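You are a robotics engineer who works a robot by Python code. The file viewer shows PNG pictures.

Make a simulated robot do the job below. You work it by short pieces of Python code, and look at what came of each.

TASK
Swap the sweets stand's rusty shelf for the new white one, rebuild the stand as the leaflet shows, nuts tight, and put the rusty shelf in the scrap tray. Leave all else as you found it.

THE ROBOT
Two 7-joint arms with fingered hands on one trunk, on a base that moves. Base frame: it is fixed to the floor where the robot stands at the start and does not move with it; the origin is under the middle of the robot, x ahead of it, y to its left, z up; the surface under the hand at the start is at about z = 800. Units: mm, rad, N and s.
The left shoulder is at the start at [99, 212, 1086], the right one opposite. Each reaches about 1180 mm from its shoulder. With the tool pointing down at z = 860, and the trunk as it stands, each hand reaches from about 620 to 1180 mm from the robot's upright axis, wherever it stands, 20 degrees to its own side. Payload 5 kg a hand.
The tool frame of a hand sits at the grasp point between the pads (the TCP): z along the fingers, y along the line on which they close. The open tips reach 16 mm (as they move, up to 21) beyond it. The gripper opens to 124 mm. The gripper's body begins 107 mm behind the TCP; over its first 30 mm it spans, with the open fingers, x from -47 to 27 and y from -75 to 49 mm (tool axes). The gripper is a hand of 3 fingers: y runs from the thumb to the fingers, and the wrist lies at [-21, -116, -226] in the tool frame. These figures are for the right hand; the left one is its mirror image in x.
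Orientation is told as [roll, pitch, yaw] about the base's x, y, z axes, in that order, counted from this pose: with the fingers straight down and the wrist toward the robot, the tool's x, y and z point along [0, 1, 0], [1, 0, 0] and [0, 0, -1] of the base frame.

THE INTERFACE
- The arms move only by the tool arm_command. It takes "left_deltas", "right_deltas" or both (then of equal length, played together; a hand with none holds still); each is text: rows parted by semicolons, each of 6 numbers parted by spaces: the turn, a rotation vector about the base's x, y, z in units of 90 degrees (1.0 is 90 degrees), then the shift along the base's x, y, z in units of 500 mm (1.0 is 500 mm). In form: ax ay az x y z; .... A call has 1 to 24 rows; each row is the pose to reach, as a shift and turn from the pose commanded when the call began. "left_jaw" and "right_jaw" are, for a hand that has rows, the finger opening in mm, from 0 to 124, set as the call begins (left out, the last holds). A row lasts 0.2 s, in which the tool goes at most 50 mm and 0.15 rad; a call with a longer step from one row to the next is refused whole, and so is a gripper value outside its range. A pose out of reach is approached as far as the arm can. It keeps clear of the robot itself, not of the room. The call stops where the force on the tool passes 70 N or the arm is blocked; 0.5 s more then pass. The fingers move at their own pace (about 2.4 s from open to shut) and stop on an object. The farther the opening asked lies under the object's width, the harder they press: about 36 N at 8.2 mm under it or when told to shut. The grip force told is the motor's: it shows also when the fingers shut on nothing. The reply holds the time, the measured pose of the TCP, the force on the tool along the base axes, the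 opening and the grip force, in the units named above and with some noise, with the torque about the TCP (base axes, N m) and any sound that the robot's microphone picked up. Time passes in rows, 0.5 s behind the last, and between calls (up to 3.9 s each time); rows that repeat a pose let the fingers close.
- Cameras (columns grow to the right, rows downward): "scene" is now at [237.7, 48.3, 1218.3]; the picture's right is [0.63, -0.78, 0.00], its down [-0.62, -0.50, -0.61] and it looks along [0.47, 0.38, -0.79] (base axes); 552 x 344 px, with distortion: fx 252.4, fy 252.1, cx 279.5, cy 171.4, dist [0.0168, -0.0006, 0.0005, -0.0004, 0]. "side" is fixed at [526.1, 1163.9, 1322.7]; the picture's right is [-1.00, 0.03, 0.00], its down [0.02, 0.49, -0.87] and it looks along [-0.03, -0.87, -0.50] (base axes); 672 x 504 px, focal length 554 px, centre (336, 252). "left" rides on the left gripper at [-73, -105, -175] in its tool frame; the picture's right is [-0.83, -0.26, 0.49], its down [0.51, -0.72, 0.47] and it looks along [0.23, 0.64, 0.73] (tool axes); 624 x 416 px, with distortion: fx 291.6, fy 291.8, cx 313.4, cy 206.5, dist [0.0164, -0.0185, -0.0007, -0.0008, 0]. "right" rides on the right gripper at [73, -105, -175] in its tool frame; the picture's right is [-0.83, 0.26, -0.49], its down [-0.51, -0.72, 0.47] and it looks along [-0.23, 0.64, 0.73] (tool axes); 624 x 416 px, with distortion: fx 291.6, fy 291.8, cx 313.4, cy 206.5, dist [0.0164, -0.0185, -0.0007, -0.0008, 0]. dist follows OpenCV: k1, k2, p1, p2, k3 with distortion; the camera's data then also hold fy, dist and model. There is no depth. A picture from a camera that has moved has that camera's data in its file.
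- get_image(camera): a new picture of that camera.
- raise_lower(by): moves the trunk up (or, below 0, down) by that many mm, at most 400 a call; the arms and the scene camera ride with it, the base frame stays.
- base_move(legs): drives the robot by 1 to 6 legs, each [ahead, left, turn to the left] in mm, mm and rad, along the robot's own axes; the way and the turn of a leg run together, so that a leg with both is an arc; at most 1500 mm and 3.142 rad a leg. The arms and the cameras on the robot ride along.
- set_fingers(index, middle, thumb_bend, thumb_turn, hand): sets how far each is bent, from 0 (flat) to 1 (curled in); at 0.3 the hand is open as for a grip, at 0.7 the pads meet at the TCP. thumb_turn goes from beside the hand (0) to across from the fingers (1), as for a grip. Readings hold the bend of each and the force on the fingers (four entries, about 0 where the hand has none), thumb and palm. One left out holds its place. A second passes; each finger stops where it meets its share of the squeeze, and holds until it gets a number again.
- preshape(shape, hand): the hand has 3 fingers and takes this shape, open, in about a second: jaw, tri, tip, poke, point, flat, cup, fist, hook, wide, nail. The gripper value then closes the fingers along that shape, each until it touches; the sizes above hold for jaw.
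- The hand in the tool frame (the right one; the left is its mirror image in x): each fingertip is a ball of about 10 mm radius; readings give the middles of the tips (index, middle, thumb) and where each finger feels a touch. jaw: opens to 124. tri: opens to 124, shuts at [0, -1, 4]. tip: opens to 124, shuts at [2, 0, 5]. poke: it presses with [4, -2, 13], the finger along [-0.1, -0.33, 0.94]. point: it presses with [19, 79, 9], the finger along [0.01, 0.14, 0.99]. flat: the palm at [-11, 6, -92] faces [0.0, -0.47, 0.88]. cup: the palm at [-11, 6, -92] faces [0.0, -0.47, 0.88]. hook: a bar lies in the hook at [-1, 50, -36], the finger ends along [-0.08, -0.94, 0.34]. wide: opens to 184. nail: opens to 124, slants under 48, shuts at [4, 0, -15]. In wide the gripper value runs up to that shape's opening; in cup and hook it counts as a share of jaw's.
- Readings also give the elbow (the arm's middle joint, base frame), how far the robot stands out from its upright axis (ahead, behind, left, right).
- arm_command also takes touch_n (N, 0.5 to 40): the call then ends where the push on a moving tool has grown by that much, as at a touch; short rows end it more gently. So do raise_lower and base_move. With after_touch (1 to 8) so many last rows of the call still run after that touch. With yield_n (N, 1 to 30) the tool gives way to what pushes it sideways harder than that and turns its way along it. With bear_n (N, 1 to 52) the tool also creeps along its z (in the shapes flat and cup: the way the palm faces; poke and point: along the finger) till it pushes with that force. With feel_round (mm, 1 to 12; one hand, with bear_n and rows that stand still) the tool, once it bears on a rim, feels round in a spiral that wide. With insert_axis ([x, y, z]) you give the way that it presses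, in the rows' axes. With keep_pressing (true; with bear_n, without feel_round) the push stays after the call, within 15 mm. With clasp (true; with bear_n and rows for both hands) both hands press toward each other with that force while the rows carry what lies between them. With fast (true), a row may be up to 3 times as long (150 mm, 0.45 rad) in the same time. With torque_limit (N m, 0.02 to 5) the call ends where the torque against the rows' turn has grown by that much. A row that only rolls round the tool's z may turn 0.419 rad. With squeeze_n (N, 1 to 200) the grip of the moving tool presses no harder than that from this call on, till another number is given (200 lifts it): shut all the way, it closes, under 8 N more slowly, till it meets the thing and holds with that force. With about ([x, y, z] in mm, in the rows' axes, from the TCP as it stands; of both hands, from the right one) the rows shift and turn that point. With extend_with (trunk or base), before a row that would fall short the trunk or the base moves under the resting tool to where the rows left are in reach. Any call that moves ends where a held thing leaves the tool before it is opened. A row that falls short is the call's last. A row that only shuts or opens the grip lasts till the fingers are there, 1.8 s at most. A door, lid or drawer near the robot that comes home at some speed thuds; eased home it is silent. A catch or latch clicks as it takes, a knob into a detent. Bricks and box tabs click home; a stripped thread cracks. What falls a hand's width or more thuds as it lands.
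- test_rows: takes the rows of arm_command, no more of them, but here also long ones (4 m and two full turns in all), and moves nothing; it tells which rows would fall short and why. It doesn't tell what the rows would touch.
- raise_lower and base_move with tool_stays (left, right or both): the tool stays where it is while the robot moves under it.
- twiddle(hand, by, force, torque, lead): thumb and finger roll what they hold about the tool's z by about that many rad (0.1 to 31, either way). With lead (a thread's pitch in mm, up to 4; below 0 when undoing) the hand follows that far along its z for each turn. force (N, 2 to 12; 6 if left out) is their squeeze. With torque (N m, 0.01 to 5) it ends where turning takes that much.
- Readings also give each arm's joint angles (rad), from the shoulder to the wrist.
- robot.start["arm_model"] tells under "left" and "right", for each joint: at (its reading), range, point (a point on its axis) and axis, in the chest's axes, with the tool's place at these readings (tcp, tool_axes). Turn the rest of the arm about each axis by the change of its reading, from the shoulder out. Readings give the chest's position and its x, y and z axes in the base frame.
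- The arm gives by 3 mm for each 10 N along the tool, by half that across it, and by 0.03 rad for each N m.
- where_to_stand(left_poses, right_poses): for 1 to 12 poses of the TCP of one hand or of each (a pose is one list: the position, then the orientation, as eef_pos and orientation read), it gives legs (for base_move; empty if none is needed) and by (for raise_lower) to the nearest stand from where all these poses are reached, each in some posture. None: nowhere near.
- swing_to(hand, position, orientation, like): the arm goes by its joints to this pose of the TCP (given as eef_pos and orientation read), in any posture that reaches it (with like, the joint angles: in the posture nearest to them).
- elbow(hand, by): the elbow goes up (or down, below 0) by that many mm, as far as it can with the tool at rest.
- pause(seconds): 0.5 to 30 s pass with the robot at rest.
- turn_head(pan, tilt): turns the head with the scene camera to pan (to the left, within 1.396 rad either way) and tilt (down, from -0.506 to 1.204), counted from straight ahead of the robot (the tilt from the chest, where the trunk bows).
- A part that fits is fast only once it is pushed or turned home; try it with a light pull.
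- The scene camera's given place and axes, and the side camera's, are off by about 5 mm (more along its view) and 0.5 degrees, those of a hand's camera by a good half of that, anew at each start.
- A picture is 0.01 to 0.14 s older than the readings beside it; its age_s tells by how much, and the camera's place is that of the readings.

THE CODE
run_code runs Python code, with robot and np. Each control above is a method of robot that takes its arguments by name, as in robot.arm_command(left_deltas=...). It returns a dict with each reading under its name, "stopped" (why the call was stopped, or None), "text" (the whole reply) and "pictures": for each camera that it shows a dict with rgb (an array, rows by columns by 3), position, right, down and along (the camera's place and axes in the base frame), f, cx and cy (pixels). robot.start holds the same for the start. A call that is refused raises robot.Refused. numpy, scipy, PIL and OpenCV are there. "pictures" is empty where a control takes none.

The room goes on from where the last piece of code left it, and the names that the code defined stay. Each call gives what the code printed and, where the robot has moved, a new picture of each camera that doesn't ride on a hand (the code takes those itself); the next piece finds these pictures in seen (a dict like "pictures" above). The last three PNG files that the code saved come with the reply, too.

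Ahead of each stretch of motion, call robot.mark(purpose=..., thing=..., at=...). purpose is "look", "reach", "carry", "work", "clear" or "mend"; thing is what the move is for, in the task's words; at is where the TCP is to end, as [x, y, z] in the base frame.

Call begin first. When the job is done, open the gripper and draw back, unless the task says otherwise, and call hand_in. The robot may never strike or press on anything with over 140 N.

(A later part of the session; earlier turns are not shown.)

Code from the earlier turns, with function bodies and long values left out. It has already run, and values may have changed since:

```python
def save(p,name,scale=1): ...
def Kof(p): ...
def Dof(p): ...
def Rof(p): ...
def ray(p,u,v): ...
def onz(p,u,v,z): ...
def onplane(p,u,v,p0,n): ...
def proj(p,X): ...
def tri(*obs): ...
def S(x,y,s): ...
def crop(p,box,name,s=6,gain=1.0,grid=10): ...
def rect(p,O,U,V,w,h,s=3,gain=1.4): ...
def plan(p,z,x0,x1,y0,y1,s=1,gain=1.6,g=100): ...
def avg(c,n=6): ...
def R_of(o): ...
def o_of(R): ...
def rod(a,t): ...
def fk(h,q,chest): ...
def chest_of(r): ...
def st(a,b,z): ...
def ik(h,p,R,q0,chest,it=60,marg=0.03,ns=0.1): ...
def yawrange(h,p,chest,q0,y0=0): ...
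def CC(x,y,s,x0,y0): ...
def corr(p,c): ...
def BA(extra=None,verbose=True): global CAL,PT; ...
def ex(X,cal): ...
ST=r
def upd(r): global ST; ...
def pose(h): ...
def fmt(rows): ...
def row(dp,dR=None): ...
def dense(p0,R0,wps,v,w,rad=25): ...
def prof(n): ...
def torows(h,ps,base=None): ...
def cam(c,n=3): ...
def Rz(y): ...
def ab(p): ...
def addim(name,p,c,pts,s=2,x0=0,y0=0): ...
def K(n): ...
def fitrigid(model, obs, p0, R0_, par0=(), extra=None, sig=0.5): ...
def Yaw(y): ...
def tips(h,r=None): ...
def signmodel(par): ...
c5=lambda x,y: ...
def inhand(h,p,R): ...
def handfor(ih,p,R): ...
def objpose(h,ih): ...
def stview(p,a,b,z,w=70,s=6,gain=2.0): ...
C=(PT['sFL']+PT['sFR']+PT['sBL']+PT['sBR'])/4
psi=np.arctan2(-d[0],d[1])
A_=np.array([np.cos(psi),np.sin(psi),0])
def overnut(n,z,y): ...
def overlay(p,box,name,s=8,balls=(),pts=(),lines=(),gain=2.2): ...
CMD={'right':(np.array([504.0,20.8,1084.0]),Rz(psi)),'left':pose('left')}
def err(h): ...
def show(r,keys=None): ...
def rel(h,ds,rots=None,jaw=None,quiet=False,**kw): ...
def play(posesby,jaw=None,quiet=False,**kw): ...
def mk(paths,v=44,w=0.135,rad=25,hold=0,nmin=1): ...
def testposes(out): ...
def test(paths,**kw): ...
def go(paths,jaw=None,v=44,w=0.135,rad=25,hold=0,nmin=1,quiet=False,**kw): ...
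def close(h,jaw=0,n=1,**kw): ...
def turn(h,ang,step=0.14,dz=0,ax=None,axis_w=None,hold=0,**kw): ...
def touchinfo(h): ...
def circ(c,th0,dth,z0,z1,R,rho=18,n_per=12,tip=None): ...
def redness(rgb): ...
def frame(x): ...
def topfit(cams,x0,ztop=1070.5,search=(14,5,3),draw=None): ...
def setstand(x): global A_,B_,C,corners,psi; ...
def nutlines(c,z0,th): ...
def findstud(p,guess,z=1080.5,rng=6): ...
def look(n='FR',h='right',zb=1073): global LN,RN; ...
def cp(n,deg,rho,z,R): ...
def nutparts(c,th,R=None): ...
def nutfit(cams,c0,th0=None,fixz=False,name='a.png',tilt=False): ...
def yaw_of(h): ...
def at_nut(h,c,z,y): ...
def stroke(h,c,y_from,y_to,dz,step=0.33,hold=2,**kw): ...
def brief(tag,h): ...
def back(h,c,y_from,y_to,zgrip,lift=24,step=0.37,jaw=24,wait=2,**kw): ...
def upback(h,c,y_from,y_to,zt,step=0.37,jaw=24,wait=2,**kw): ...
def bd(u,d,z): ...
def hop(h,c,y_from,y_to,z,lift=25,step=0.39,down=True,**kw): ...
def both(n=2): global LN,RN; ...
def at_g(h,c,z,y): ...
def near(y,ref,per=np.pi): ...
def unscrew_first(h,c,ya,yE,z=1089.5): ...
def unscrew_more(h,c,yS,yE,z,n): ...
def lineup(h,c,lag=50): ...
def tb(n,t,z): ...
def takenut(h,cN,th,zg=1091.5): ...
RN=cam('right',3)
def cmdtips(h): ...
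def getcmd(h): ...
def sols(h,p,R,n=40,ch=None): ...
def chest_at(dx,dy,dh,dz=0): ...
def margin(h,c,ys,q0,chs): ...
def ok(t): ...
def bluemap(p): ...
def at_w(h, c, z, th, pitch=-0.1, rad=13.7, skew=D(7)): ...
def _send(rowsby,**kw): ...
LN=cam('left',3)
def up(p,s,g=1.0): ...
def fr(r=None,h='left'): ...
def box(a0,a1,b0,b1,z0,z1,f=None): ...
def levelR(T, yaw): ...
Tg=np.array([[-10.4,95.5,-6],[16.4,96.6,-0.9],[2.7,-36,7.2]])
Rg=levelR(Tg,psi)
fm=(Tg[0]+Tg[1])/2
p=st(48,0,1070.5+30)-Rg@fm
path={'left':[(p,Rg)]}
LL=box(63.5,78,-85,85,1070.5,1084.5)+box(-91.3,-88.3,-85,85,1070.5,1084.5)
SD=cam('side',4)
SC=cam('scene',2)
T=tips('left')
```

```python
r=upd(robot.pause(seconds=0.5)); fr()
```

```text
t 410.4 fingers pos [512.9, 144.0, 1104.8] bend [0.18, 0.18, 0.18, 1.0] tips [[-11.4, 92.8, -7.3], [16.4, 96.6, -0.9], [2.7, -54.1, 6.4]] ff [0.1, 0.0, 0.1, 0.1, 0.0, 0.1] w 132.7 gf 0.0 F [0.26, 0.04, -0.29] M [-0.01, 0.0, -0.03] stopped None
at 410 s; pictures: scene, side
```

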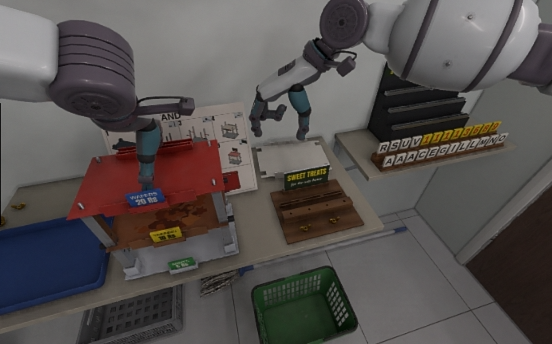

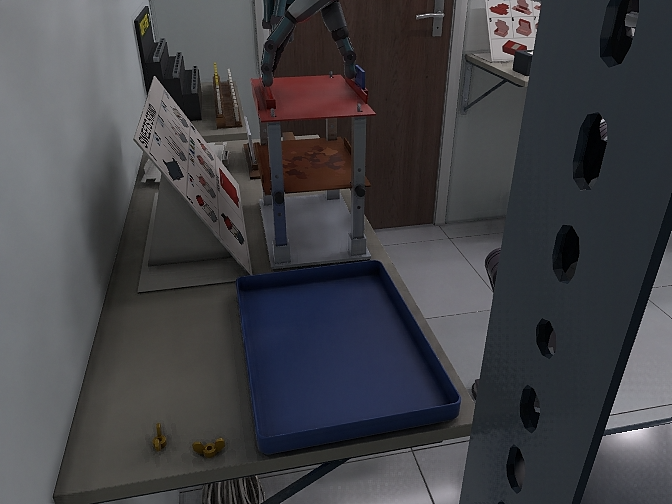

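```python
robot.mark(purpose='reach',thing='red top of the stand',at=[round(float(v),1) for v in st(-46,0,1088)])
r=upd(robot.set_fingers(thumb_bend=0.5,hand='left')); fr()
r=upd(robot.pause(seconds=0.5)); fr()
```

```text
t 411.6 fingers pos [513.0, 143.9, 1104.8] bend [0.18, 0.18, 0.14, 1.0] tips [[-11.4, 92.8, -7.3], [16.4, 96.6, -0.9], [4.7, -65.4, 3.0]] ff [0.0, 0.1, 0.0, 0.0, 0.5, 0.0] w 143.4 gf 0.3 F [0.03, 0.0, -0.01] M [0.03, -0.03, 0.01] stopped None
left_touch [None, None, [0.3, -74.4, 13.2]]
t 412.1 fingers pos [513.4, 144.4, 1105.4] bend [0.18, 0.18, 0.17, 1.0] tips [[-11.4, 92.8, -7.3], [16.4, 96.6, -0.9], [3.2, -68.8, 2.0]] ff [0.0, 0.1, 0.0, 0.0, 2.7, 0.0] w 147.5 gf 1.2 F [0.99, 0.51, 0.03] M [-0.03, -0.01, -0.01] stopped None
left_touch [None, None, [-1.5, -79.2, 10.7]]
at 412 s; pictures: scene, side
```

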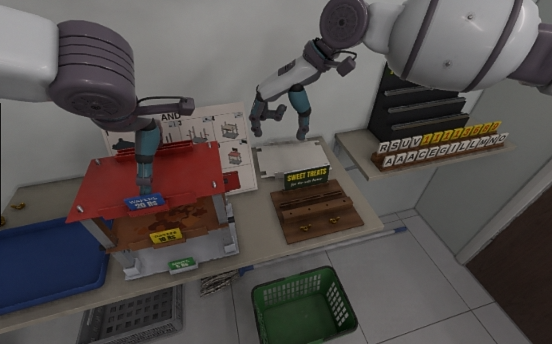

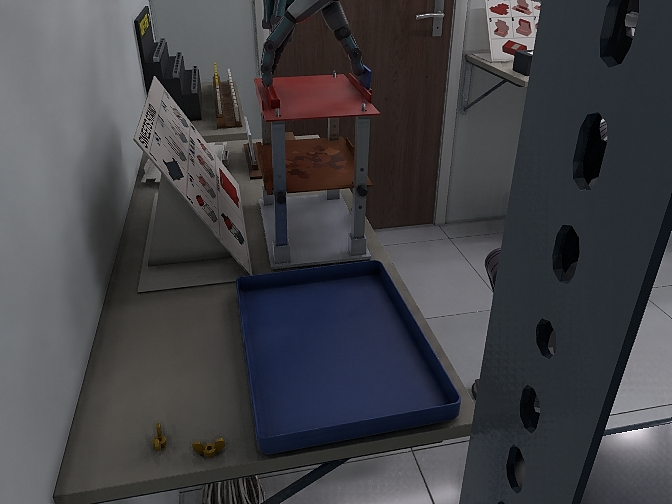

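```python
robot.mark(purpose='mend',thing='thumb off the blue card',at=[round(float(v),1) for v in CMD['left'][0]+A_*20])
r=rel('left',[A_*7,A_*15,A_*20],quiet=True); fr()
if ST['left_finger forces'][4]<0.4:
    r=upd(robot.set_fingers(thumb_bend=0.67,hand='left')); fr()
SD=cam('side',4); both(2); SC=cam('scene',2)
T=tips('left'); print([ab(t) for t in T])
x=topfit([RN,LN,SC,SD],[C[0],C[1],psi]); 
overlay(SD,(230,0,400,130),'a_side.png',s=7,balls=T,gain=1.6)
```

```text
t 413.2 fingers pos [532.5, 147.7, 1104.7] bend [0.18, 0.18, 0.12, 1.0] tips [[-11.4, 92.8, -7.3], [16.4, 96.6, -0.9], [7.2, -72.4, -0.5]] ff [0.0, 0.0, 0.0, 0.0, 0.0, 0.0] w 151.9 gf 0.1 F [-0.9, 0.8, -0.3] M [-0.04, -0.03, 0.01] stopped None
t 414.5 fingers pos [532.9, 147.8, 1104.8] bend [0.18, 0.18, 0.33, 1.0] tips [[-11.4, 92.8, -7.3], [16.4, 96.6, -0.9], [5.1, -44.7, 6.7]] ff [0.0, 0.0, 0.0, 0.0, 0.0, 0.1] w 123.9 gf 0.0 F [0.29, 0.04, 0.04] M [0.01, 0.02, -0.01] stopped None
[array([  86.5,  -14.7, 1102.4]), array([  89. ,   13.9, 1101. ]), array([ -52.1,   -2. , 1102.7])]
top fit [538.2 155.3] 8.67 n 151 med res 0.5 sd [0.26 0.15 0.12]
at 414 s; pictures: scene, side, a_side.png
```

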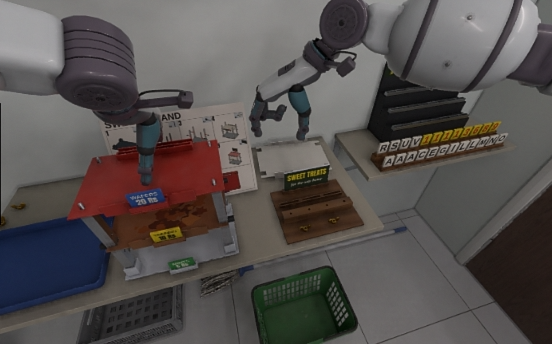

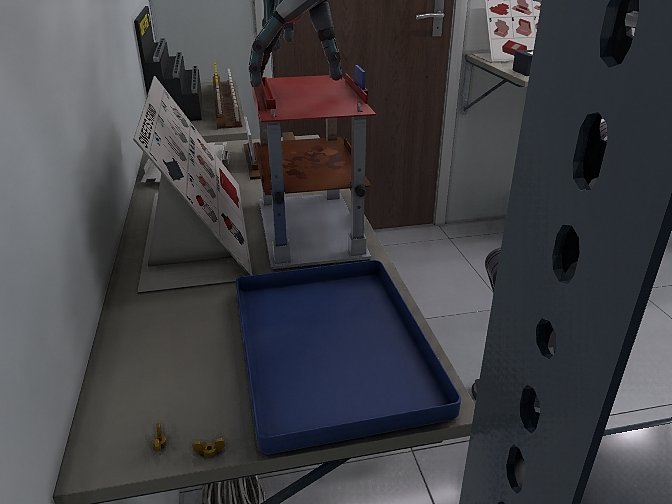

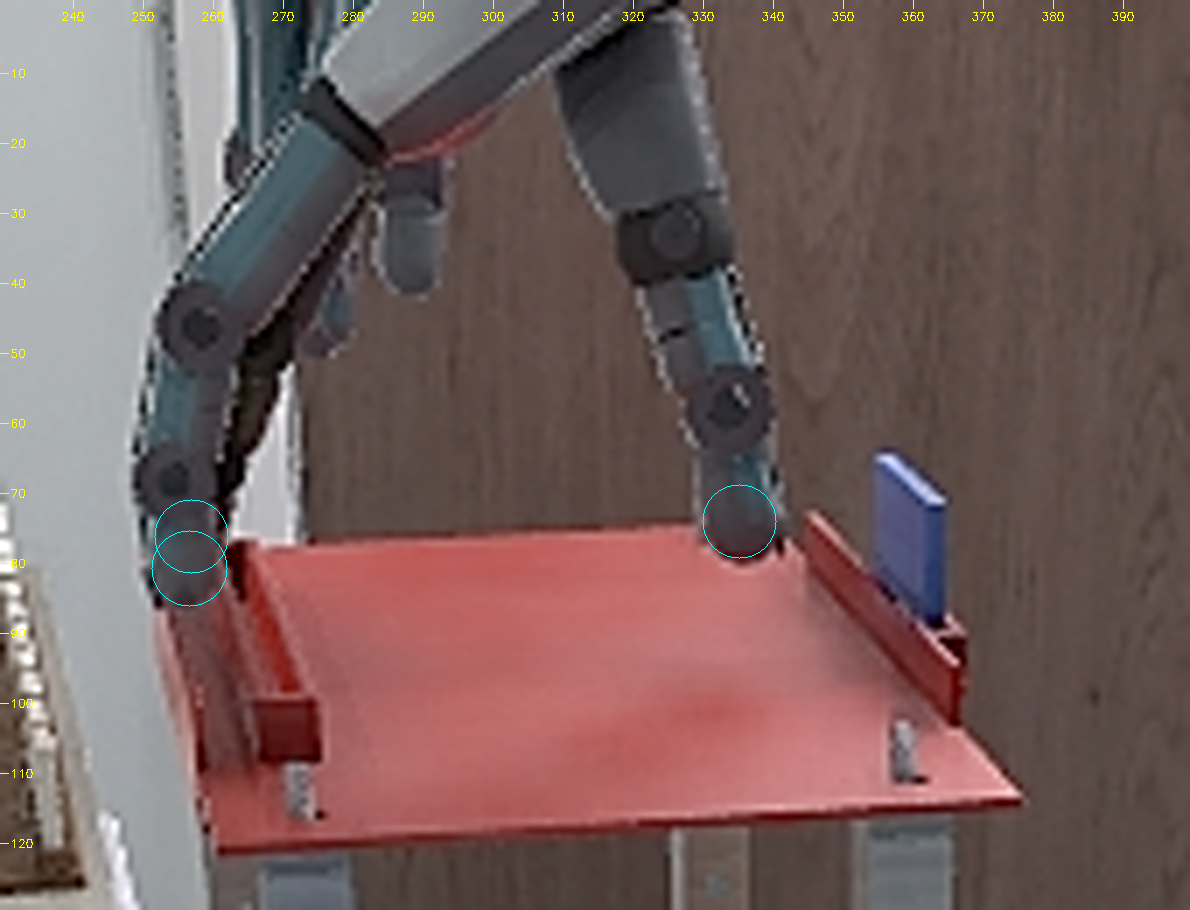

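```python
r=upd(robot.pause(seconds=1.2)); fr()
```

```text
t 415.7 fingers pos [532.9, 147.8, 1104.8] bend [0.18, 0.18, 0.32, 1.0] tips [[-11.4, 92.8, -7.3], [16.4, 96.6, -0.9], [4.7, -41.2, 6.5]] ff [0.0, 0.1, 0.1, 0.0, 0.0, 0.0] w 120.7 gf 0.0 F [-0.01, -0.06, -0.3] M [-0.01, 0.0, -0.01] stopped None
at 416 s; pictures: scene, side
```

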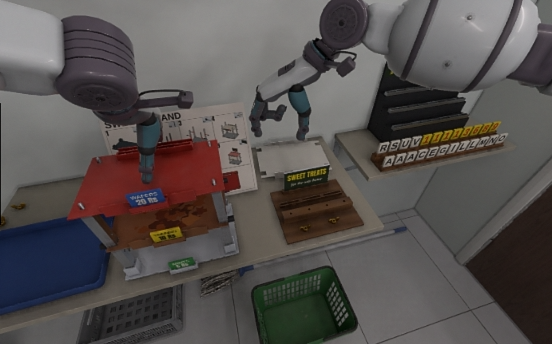

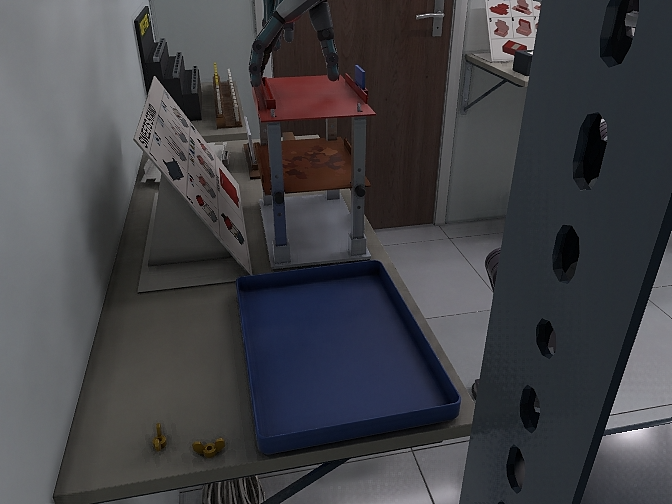

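```python
r=upd(robot.set_fingers(thumb_bend=0.77,hand='left')); fr()
SD=cam('side',4)
T=tips('left'); print([ab(t) for t in T])
overlay(SD,(230,0,400,130),'a_side.png',s=7,balls=T,gain=1.6)
```

```text
t 417.0 fingers pos [532.9, 147.8, 1104.8] bend [0.18, 0.18, 0.75, 1.0] tips [[-11.4, 92.8, -7.3], [16.4, 96.6, -0.9], [2.6, -15.8, 6.0]] ff [0.0, 0.0, 0.1, 0.1, 0.1, 0.0] w 95.3 gf 0.1 F [0.07, 0.05, 0.03] M [-0.04, -0.01, -0.01] stopped None
[array([  86.5,  -14.7, 1102.6]), array([  89. ,   13.9, 1101.2]), array([ -23.1,   -3.3, 1100.6])]
at 417 s; pictures: scene, side, a_side.png
```

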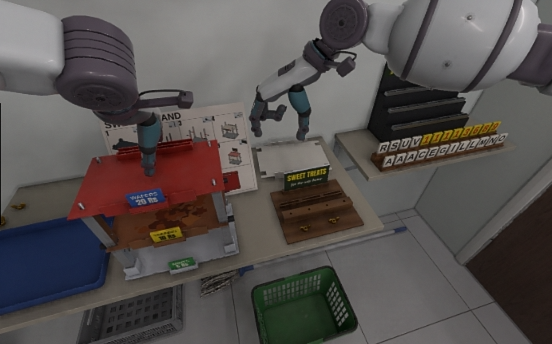

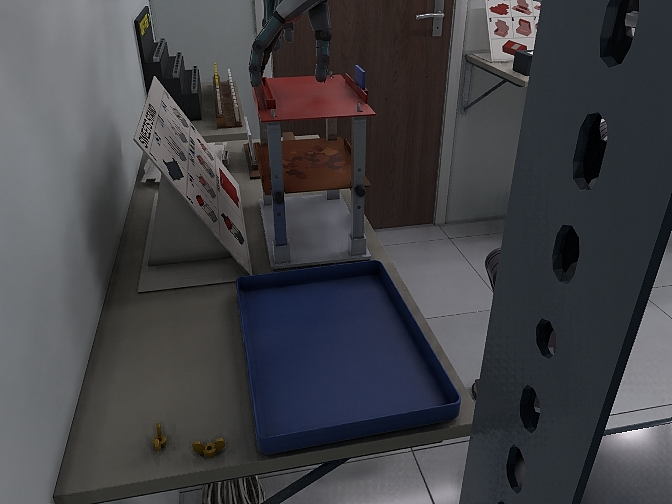

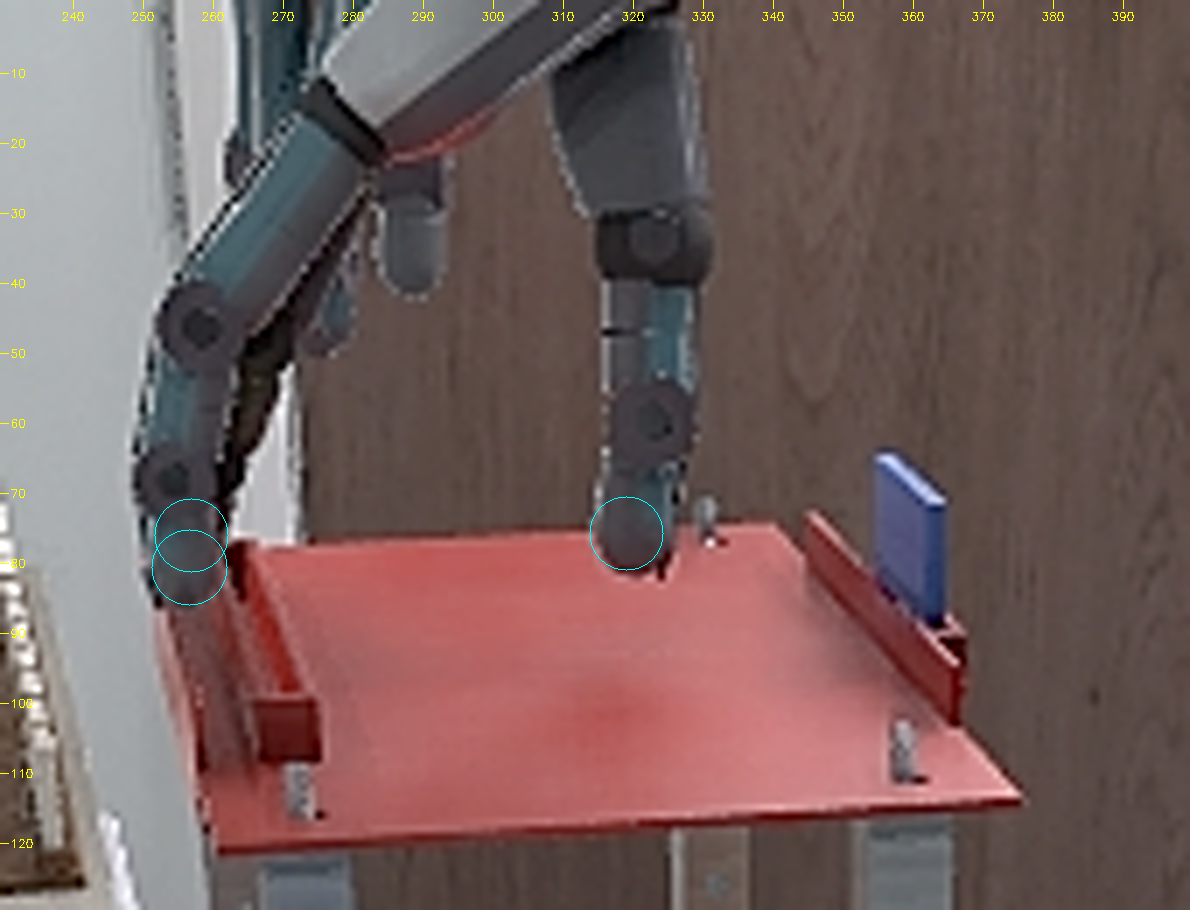

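```python
def touchinfo2(r):
    return [l for l in r['text'].split('\n') if not l.startswith(('left_','right_','time_s','trunk','robot x','stands','chest','head'))]
setstand(np.array([538.6,155.0,np.radians(8.65)]))
mid=np.array(ST['left_fingertips'][1])
Rg=CMD['left'][1]
pg=lambda a,z: st(a,15,z)-Rg@mid
go({'left':[(pg(52,1101),Rg),(pg(50.5,1088),Rg)]},v=25,rad=8,quiet=True); fr()
print([ab(t) for t in tips('left')])
r=rel('left',[[0,0,-2*i] for i in range(1,6)],touch_n=2,quiet=True); fr(); print(touchinfo2(r))
T=tips('left'); print([ab(t) for t in T])
SD=cam('side',4); both(2)
overlay(SD,(230,20,400,130),'a_side.png',s=7,balls=T,gain=1.6)
overlay(RN,(180,0,400,180),'a_right.png',s=5,balls=T,gain=1.6)
```

```text
t 417.9 fingers pos [493.6, 145.4, 1092.4] bend [0.18, 0.18, 0.77, 1.0] tips [[-11.4, 92.8, -7.3], [16.4, 96.6, -0.9], [-2.6, 3.8, -2.0]] ff [0.1, 0.1, 0.1, 0.0, 0.0, 0.0] w 74.8 gf 0.1 F [-0.6, 1.1, 0.7] M [-0.02, 0.02, -0.02] stopped None
[array([  47.4,  -11.3, 1090.2]), array([  49.9,   17.4, 1088.8]), array([ -41.9,   -5.5, 1093.6])]
t 419.5 fingers pos [494.4, 143.2, 1083.9] bend [0.18, 0.18, 0.78, 1.0] tips [[-11.4, 92.8, -7.3], [14.9, 97.3, -1.3], [-3.8, 6.6, -4.6]] ff [0.0, 0.5, 0.1, 0.0, 0.1, 0.0] w 71.9 gf 0.4 F [-0.1, -0.1, 1.1] M [0.01, -0.04, -0.02] stopped stopped in row 5 (left hand): the force on the tool changed by as much as was asked; the commanded pose now lies on the row's line, as far along as the tool got
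left_touch [None, [9.3, 104.9, 7.2], None]
["left joints allow a turn about the tool's z of: [3.491, -1.222]", "stopped in row 5 (left hand): the force on the tool changed by as much as was asked; the commanded pose now lies on the row's line, as far along as the tool got"]
[array([  47.9,  -13.5, 1082.1]), array([  51.1,   13.6, 1080.8]), array([ -38.4,   -9.3, 1087.2])]
at 420 s; pictures: scene, side, a_side.png, a_right.png
```

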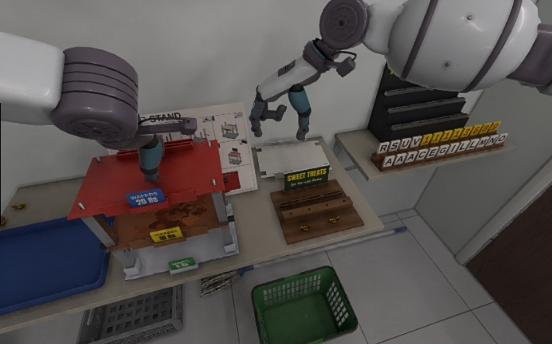

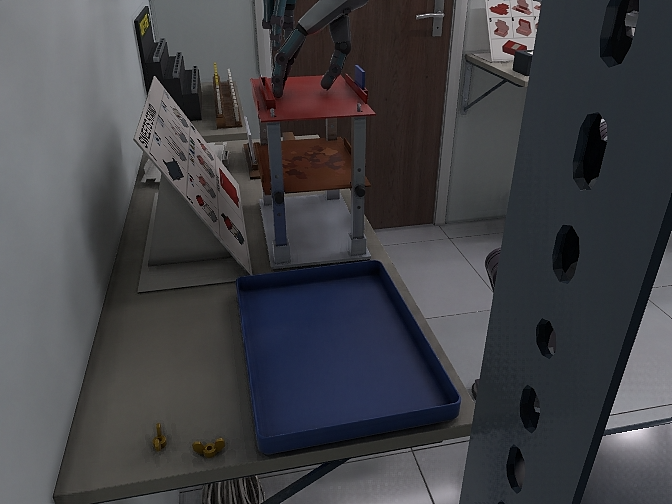

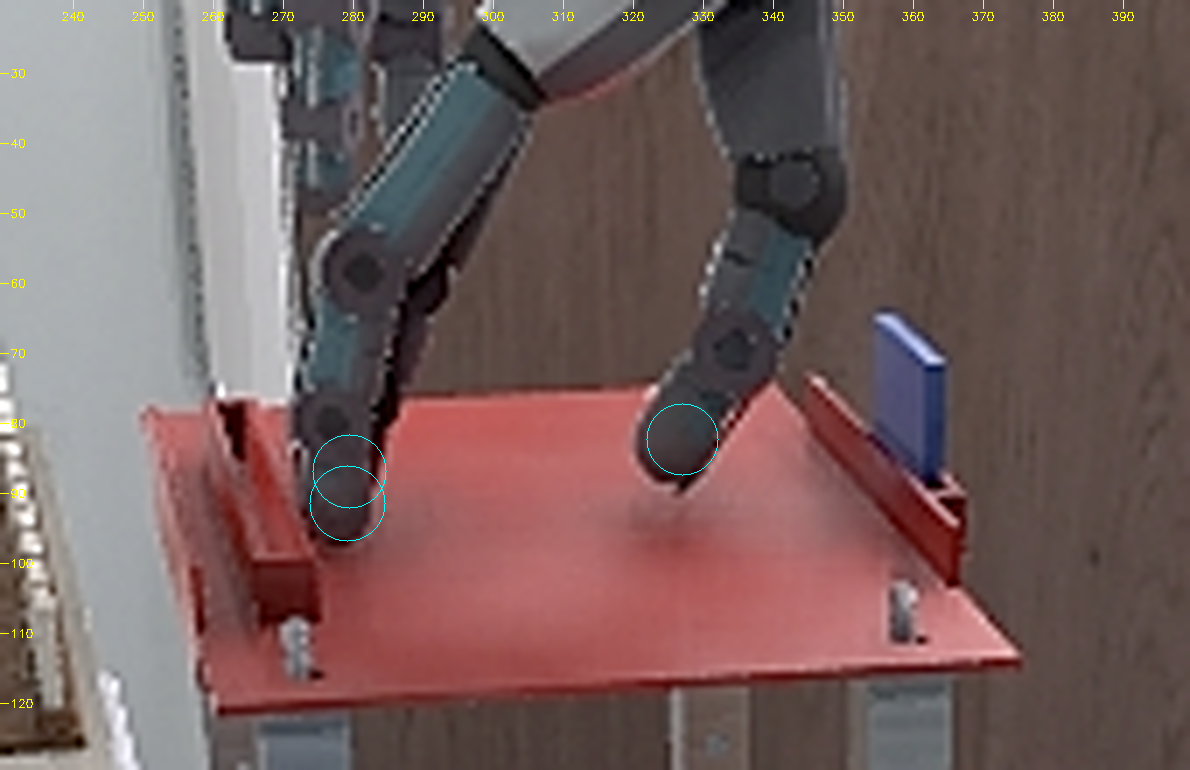

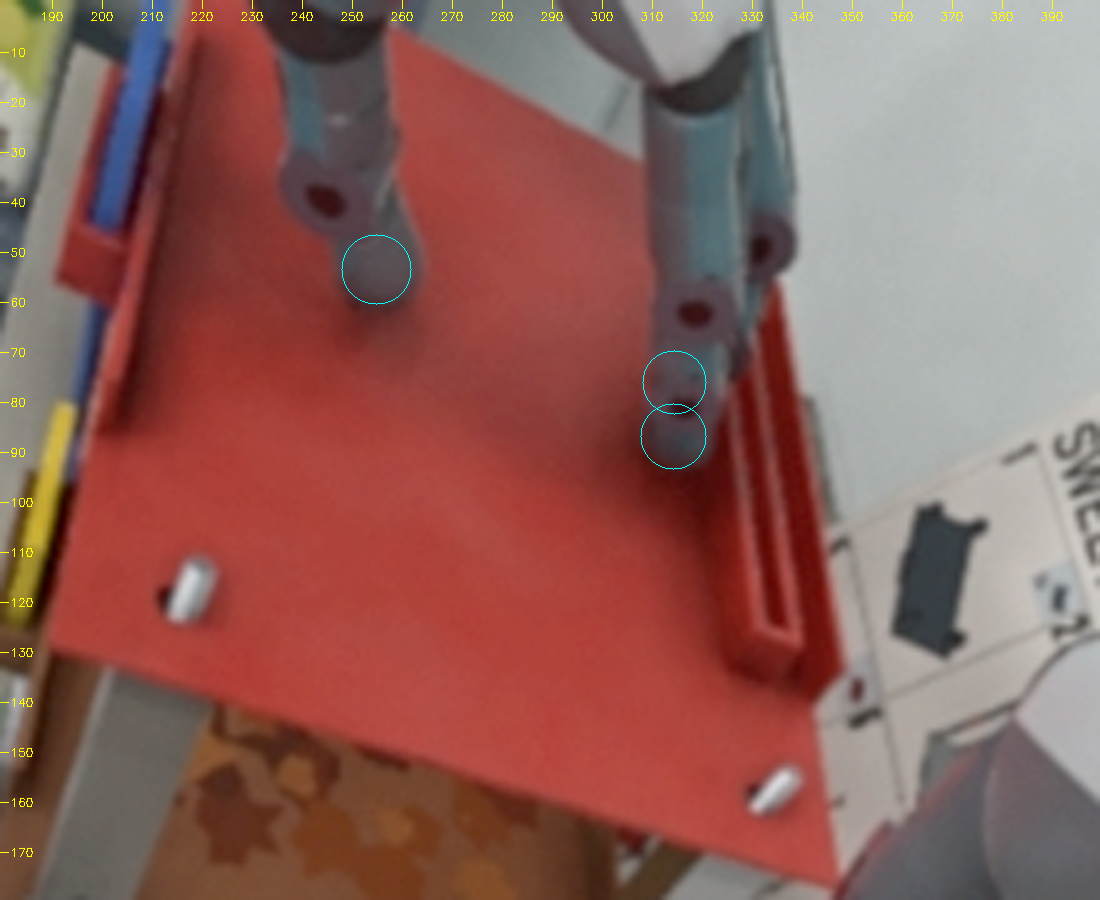

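```python
CMD['left']=(getcmd('left'),Rg); print(CMD['left'][0],pose('left')[0])
d=pg(52.5,1083.2)-CMD['left'][0]; print(d)
r=rel('left',[d*.6,d],quiet=True,squeeze_n=36); fr()
r=upd(robot.set_fingers(index=0.17,thumb_bend=0.685,hand='left')); fr()
for i in range(3):
    r=upd(robot.pause(seconds=0.5)); fr()
T=tips('left'); print([ab(t) for t in T])
SD=cam('side',4); both(2)
overlay(SD,(230,20,400,130),'a_side.png',s=7,balls=T,gain=1.6)
overlay(RN,(180,0,400,180),'a_right.png',s=5,balls=T,gain=1.6)
```

```text
[ 494.69404442  144.50918428 1083.55642243] [ 494.4  143.2 1083.9]
[ 1.71376631 -0.74552105  3.32134244]
t 420.4 fingers pos [495.7, 143.6, 1088.6] bend [0.18, 0.18, 0.78, 1.0] tips [[-11.4, 92.8, -7.3], [16.2, 96.5, -0.7], [-2.8, 4.9, -3.1]] ff [0.0, 0.0, 0.1, 0.1, 0.0, 0.0] w 72.8 gf 0.2 F [-0.2, -0.1, -0.4] M [0.02, 0.01, 0.03] stopped None
t 421.3 fingers pos [495.8, 143.6, 1088.6] bend [0.16, 0.18, 0.68, 1.0] tips [[-11.1, 95.0, -8.3], [16.0, 98.2, -0.7], [-0.1, -13.7, 4.2]] ff [0.0, 0.0, 0.0, 0.0, 0.2, 0.1] w 94.7 gf 0.2 F [-0.04, -0.2, 0.01] M [0.02, 0.02, -0.02] stopped None
t 421.8 fingers pos [495.8, 143.6, 1088.6] bend [0.16, 0.18, 0.68, 1.0] tips [[-11.1, 95.0, -8.3], [16.0, 98.2, -0.7], [-0.1, -13.7, 4.2]] ff [0.0, 0.1, 0.1, 0.1, 0.0, 0.0] w 94.8 gf 0.1 F [0.06, 0.4, 0.12] M [0.0, -0.02, 0.02] stopped None
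t 422.3 fingers pos [495.8, 143.6, 1088.6] bend [0.16, 0.18, 0.68, 1.0] tips [[-11.1, 95.0, -8.3], [16.0, 98.2, -0.7], [-0.1, -13.7, 4.2]] ff [0.0, 0.0, 0.1, 0.0, 0.0, 0.1] w 94.8 gf 0.1 F [0.18, -0.28, 0.04] M [-0.01, -0.01, 0.0] stopped None
t 422.8 fingers pos [495.8, 143.6, 1088.6] bend [0.16, 0.18, 0.68, 1.0] tips [[-11.1, 95.0, -8.3], [16.0, 98.2, -0.7], [-0.1, -13.7, 4.2]] ff [0.0, 0.1, 0.0, 0.1, 0.1, 0.1] w 94.8 gf 0.1 F [0.0, 0.16, 0.21] M [-0.01, -0.01, 0.02] stopped None
[array([  51.6,  -13.2, 1087.1]), array([  53.4,   15. , 1084.4]), array([ -58. ,   -4.8, 1085.6])]
at 423 s; pictures: scene, side, a_side.png, a_right.png
```

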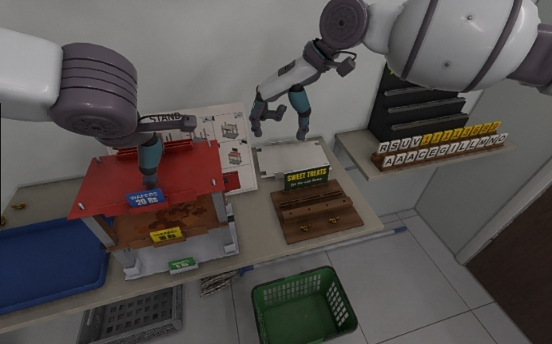

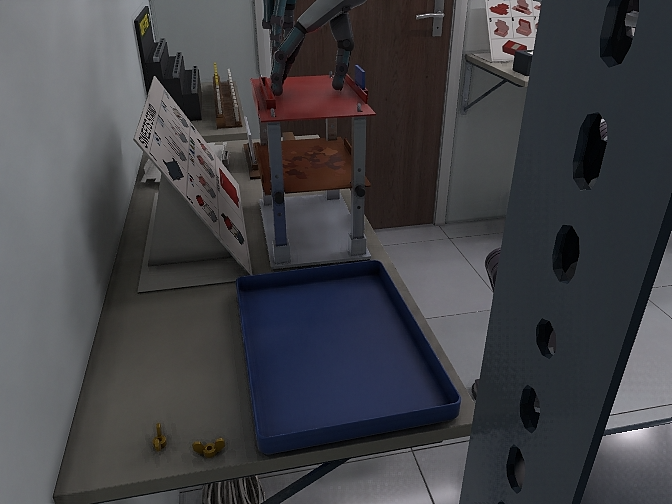

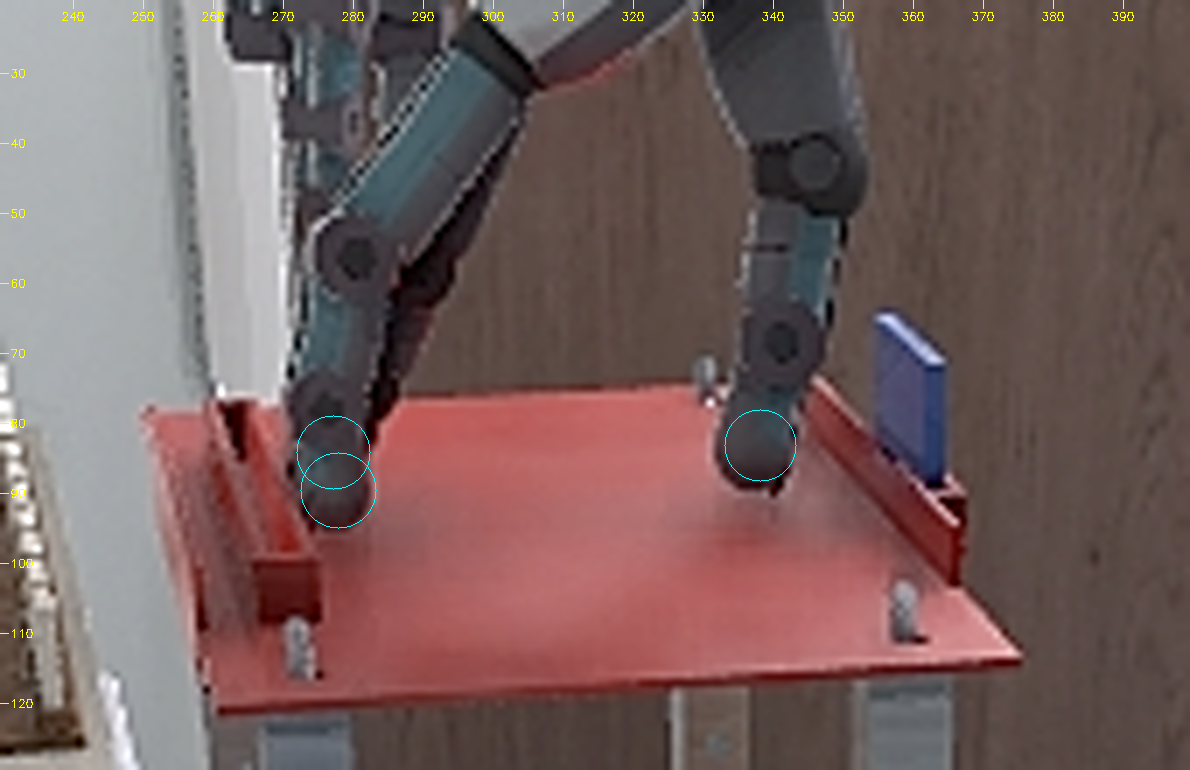

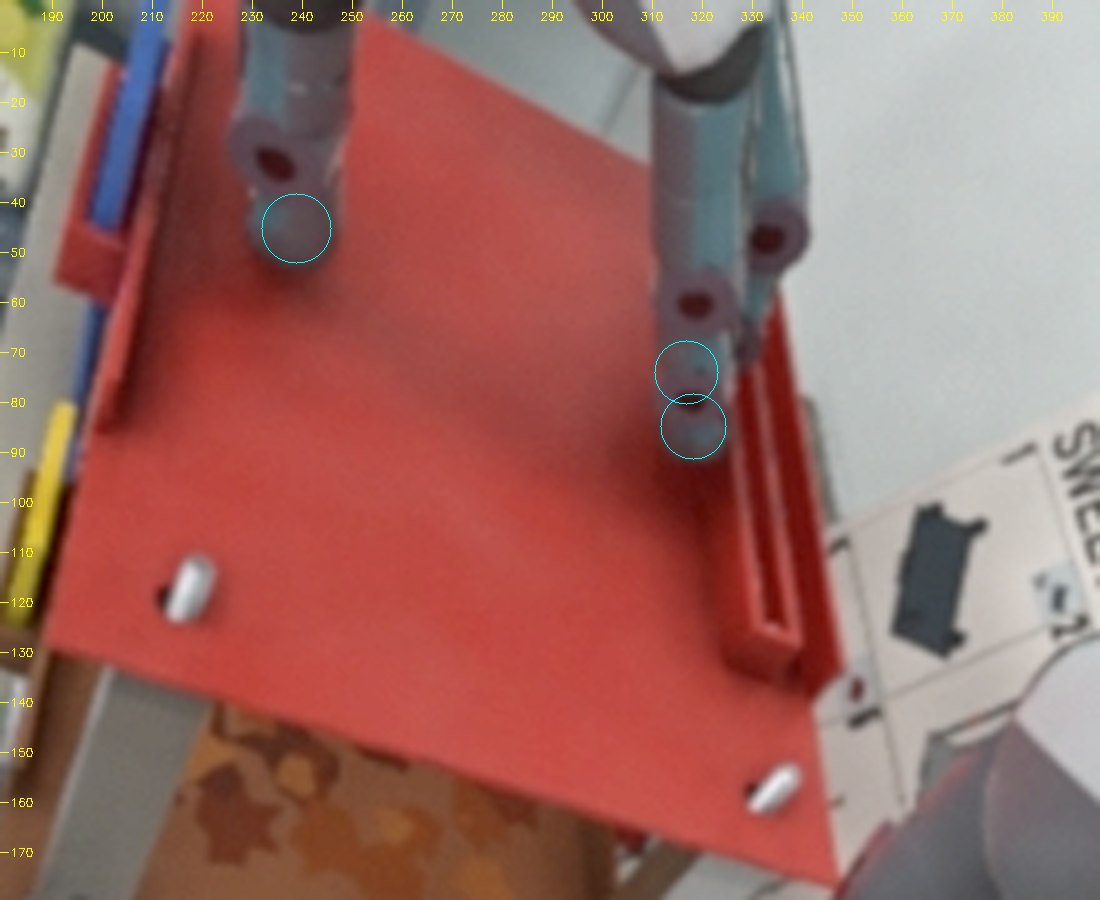

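```python
r=rel('left',[[0,0,-1.2],[0,0,-2.0]],quiet=True); fr()
r=upd(robot.set_fingers(thumb_bend=0.57,hand='left')); fr()
print([ab(t) for t in tips('left')])
if ST['left_finger forces'][4]<3 and ST['left_fingertips'][2][1]>-36:
    r=upd(robot.set_fingers(thumb_bend=0.52,hand='left')); fr()
T=tips('left'); print([ab(t) for t in T])
SD=cam('side',4); both(2)
overlay(SD,(230,20,400,130),'a_side.png',s=7,balls=T,gain=1.6)
overlay(RN,(180,0,400,180),'a_right.png',s=5,balls=T,gain=1.6)
```

```text
t 423.4 fingers pos [498.1, 142.9, 1086.6] bend [0.16, 0.18, 0.68, 1.0] tips [[-11.1, 95.0, -8.3], [16.2, 96.1, -1.4], [-0.1, -13.7, 4.2]] ff [0.0, 0.5, 0.1, 0.0, 1.7, 0.0] w 94.9 gf 1.2 F [-1.0, 0.3, 1.4] M [0.0, 0.01, 0.03] stopped None
left_touch [None, [11.2, 107.0, -3.5], [-4.1, -18.1, 17.5]]
t 424.7 fingers pos [497.9, 142.5, 1086.3] bend [0.16, 0.19, 0.46, 1.0] tips [[-11.1, 95.0, -8.3], [16.3, 95.8, -0.3], [2.4, -32.0, 3.1]] ff [0.0, 1.5, 0.0, 0.1, 0.1, 0.0] w 112.6 gf 0.5 F [-0.61, -0.14, 0.93] M [0.06, -0.13, -0.02] stopped None
left_touch [None, [9.9, 103.5, 8.1], None]
[array([  53.5,  -14.6, 1085. ]), array([  52.9,   13.8, 1082.1]), array([ -74.3,   -4.7, 1086.2])]
t 425.9 fingers pos [498.8, 143.4, 1086.6] bend [0.18, 0.2, 0.46, 0.98] tips [[-10.9, 91.1, -6.1], [15.8, 93.6, 2.7], [-2.2, -37.4, 2.8]] ff [3.2, 8.1, 0.1, 0.0, 9.0, 0.0] w 115.0 gf 10.1 F [0.31, 0.35, 2.93] M [0.11, -0.13, -0.05] stopped None
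left_touch [[-6.4, 103.0, -2.3], [10.7, 102.6, 4.6], [-2.7, -49.2, 3.4]]
[array([  50.5,  -13.6, 1083.8]), array([  51.5,   14.4, 1080. ]), array([ -78.5,   -8.7, 1086.2])]
at 426 s; pictures: scene, side, a_side.png, a_right.png
```

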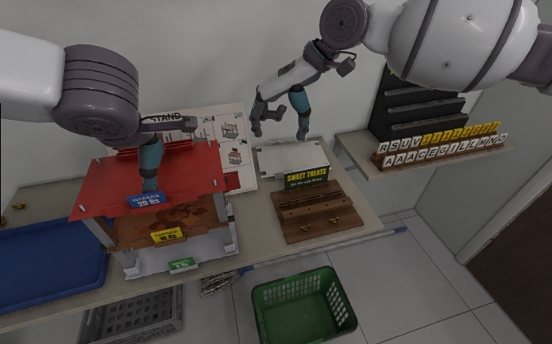

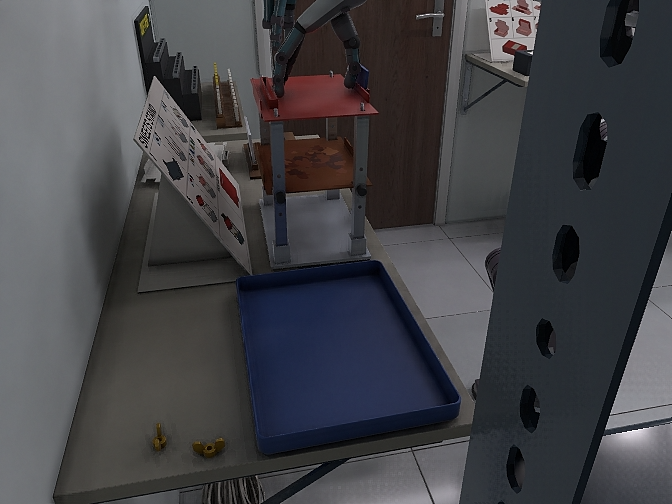

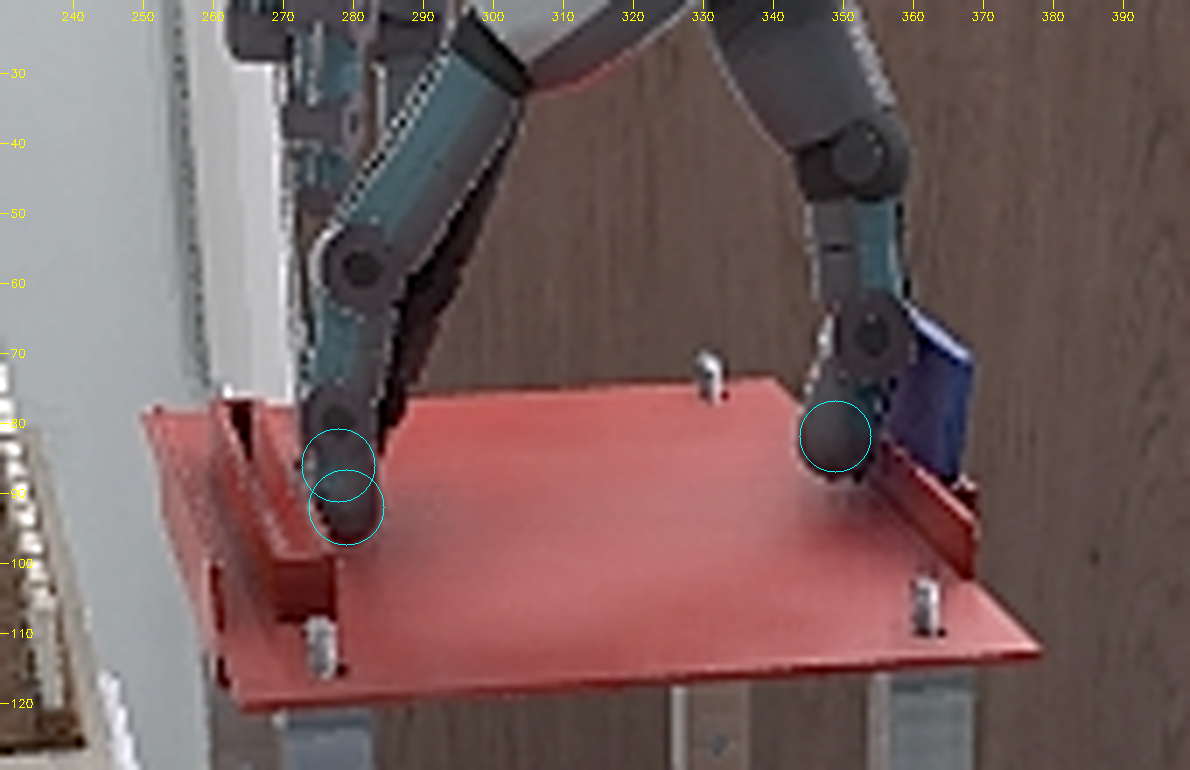

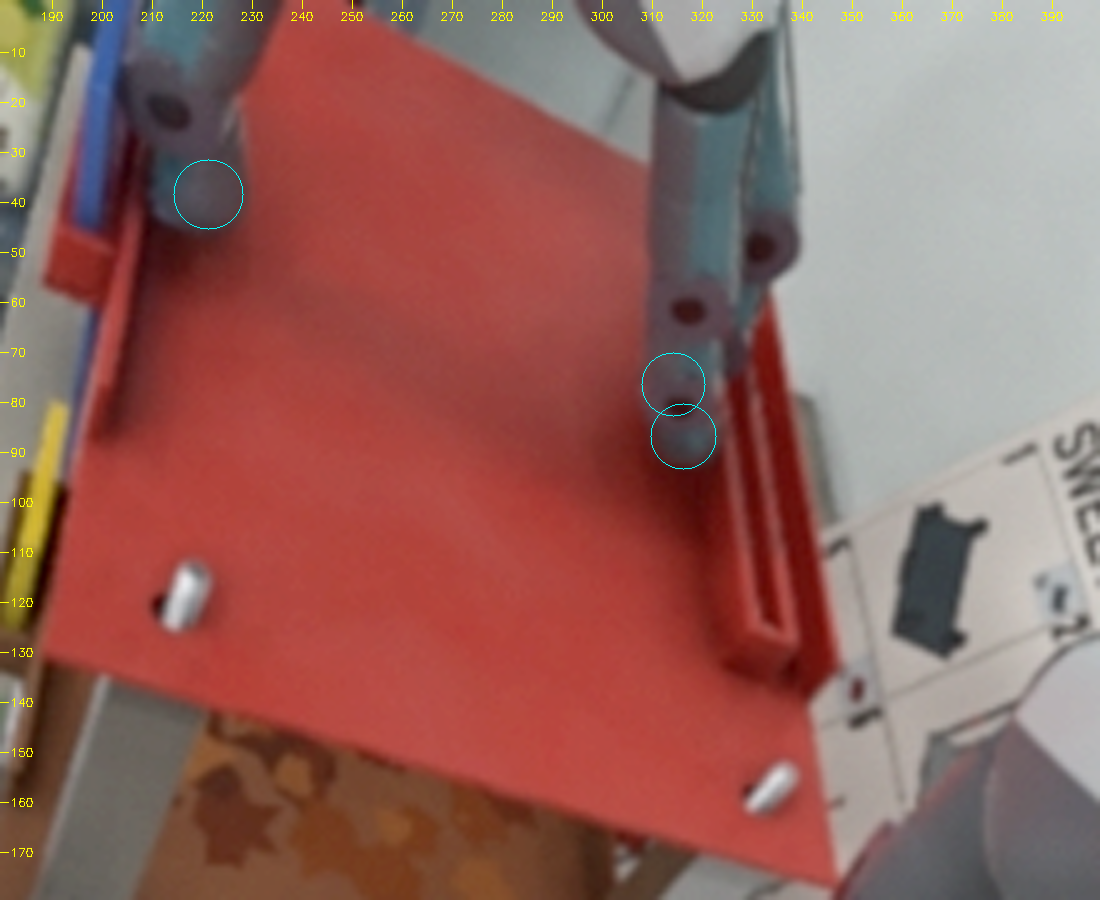

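```python
robot.mark(purpose='carry',thing='red top of the stand',at=[round(float(v),1) for v in tb(780,385,820)])
CMD['left']=(getcmd('left'),Rg); print(CMD['left'][0],pose('left')[0])
r=rel('left',[[0,0,2],[0,0,4],[0,0,6],[0,0,7],[0,0,7],[0,0,7]],quiet=True); fr()
T=tips('left'); print([ab(t) for t in T])
SD=cam('side',4); both(2)
overlay(SD,(230,20,400,130),'a_side.png',s=7,balls=T,gain=1.6)
overlay(RN,(180,0,400,180),'a_right.png',s=5,balls=T,gain=1.6)
```

```text
[ 496.40245705  143.15358716 1085.26555755] [ 498.8  143.4 1086.6]
t 427.9 fingers pos [496.1, 143.1, 1094.5] bend [0.18, 0.2, 0.45, 0.98] tips [[-13.8, 91.8, -5.1], [16.8, 92.6, 3.0], [-3.9, -43.0, 2.4]] ff [3.3, 1.1, 0.1, 0.0, 7.1, 0.0] w 119.8 gf 6.3 F [0.14, -0.24, -1.65] M [-0.07, 0.26, -0.1] stopped stopped in row 6 (left hand): the held thing left the tool; the commanded pose is now the measured one
left_touch [[-9.7, 101.4, -1.7], [11.8, 101.8, 0.8], [-8.2, -48.3, 11.4]]
[array([  48.4,  -15.9, 1088.5]), array([  47.6,   15.6, 1086.2]), array([ -86.7,  -10.6, 1095.4])]
at 428 s; pictures: scene, side, a_side.png, a_right.png
```

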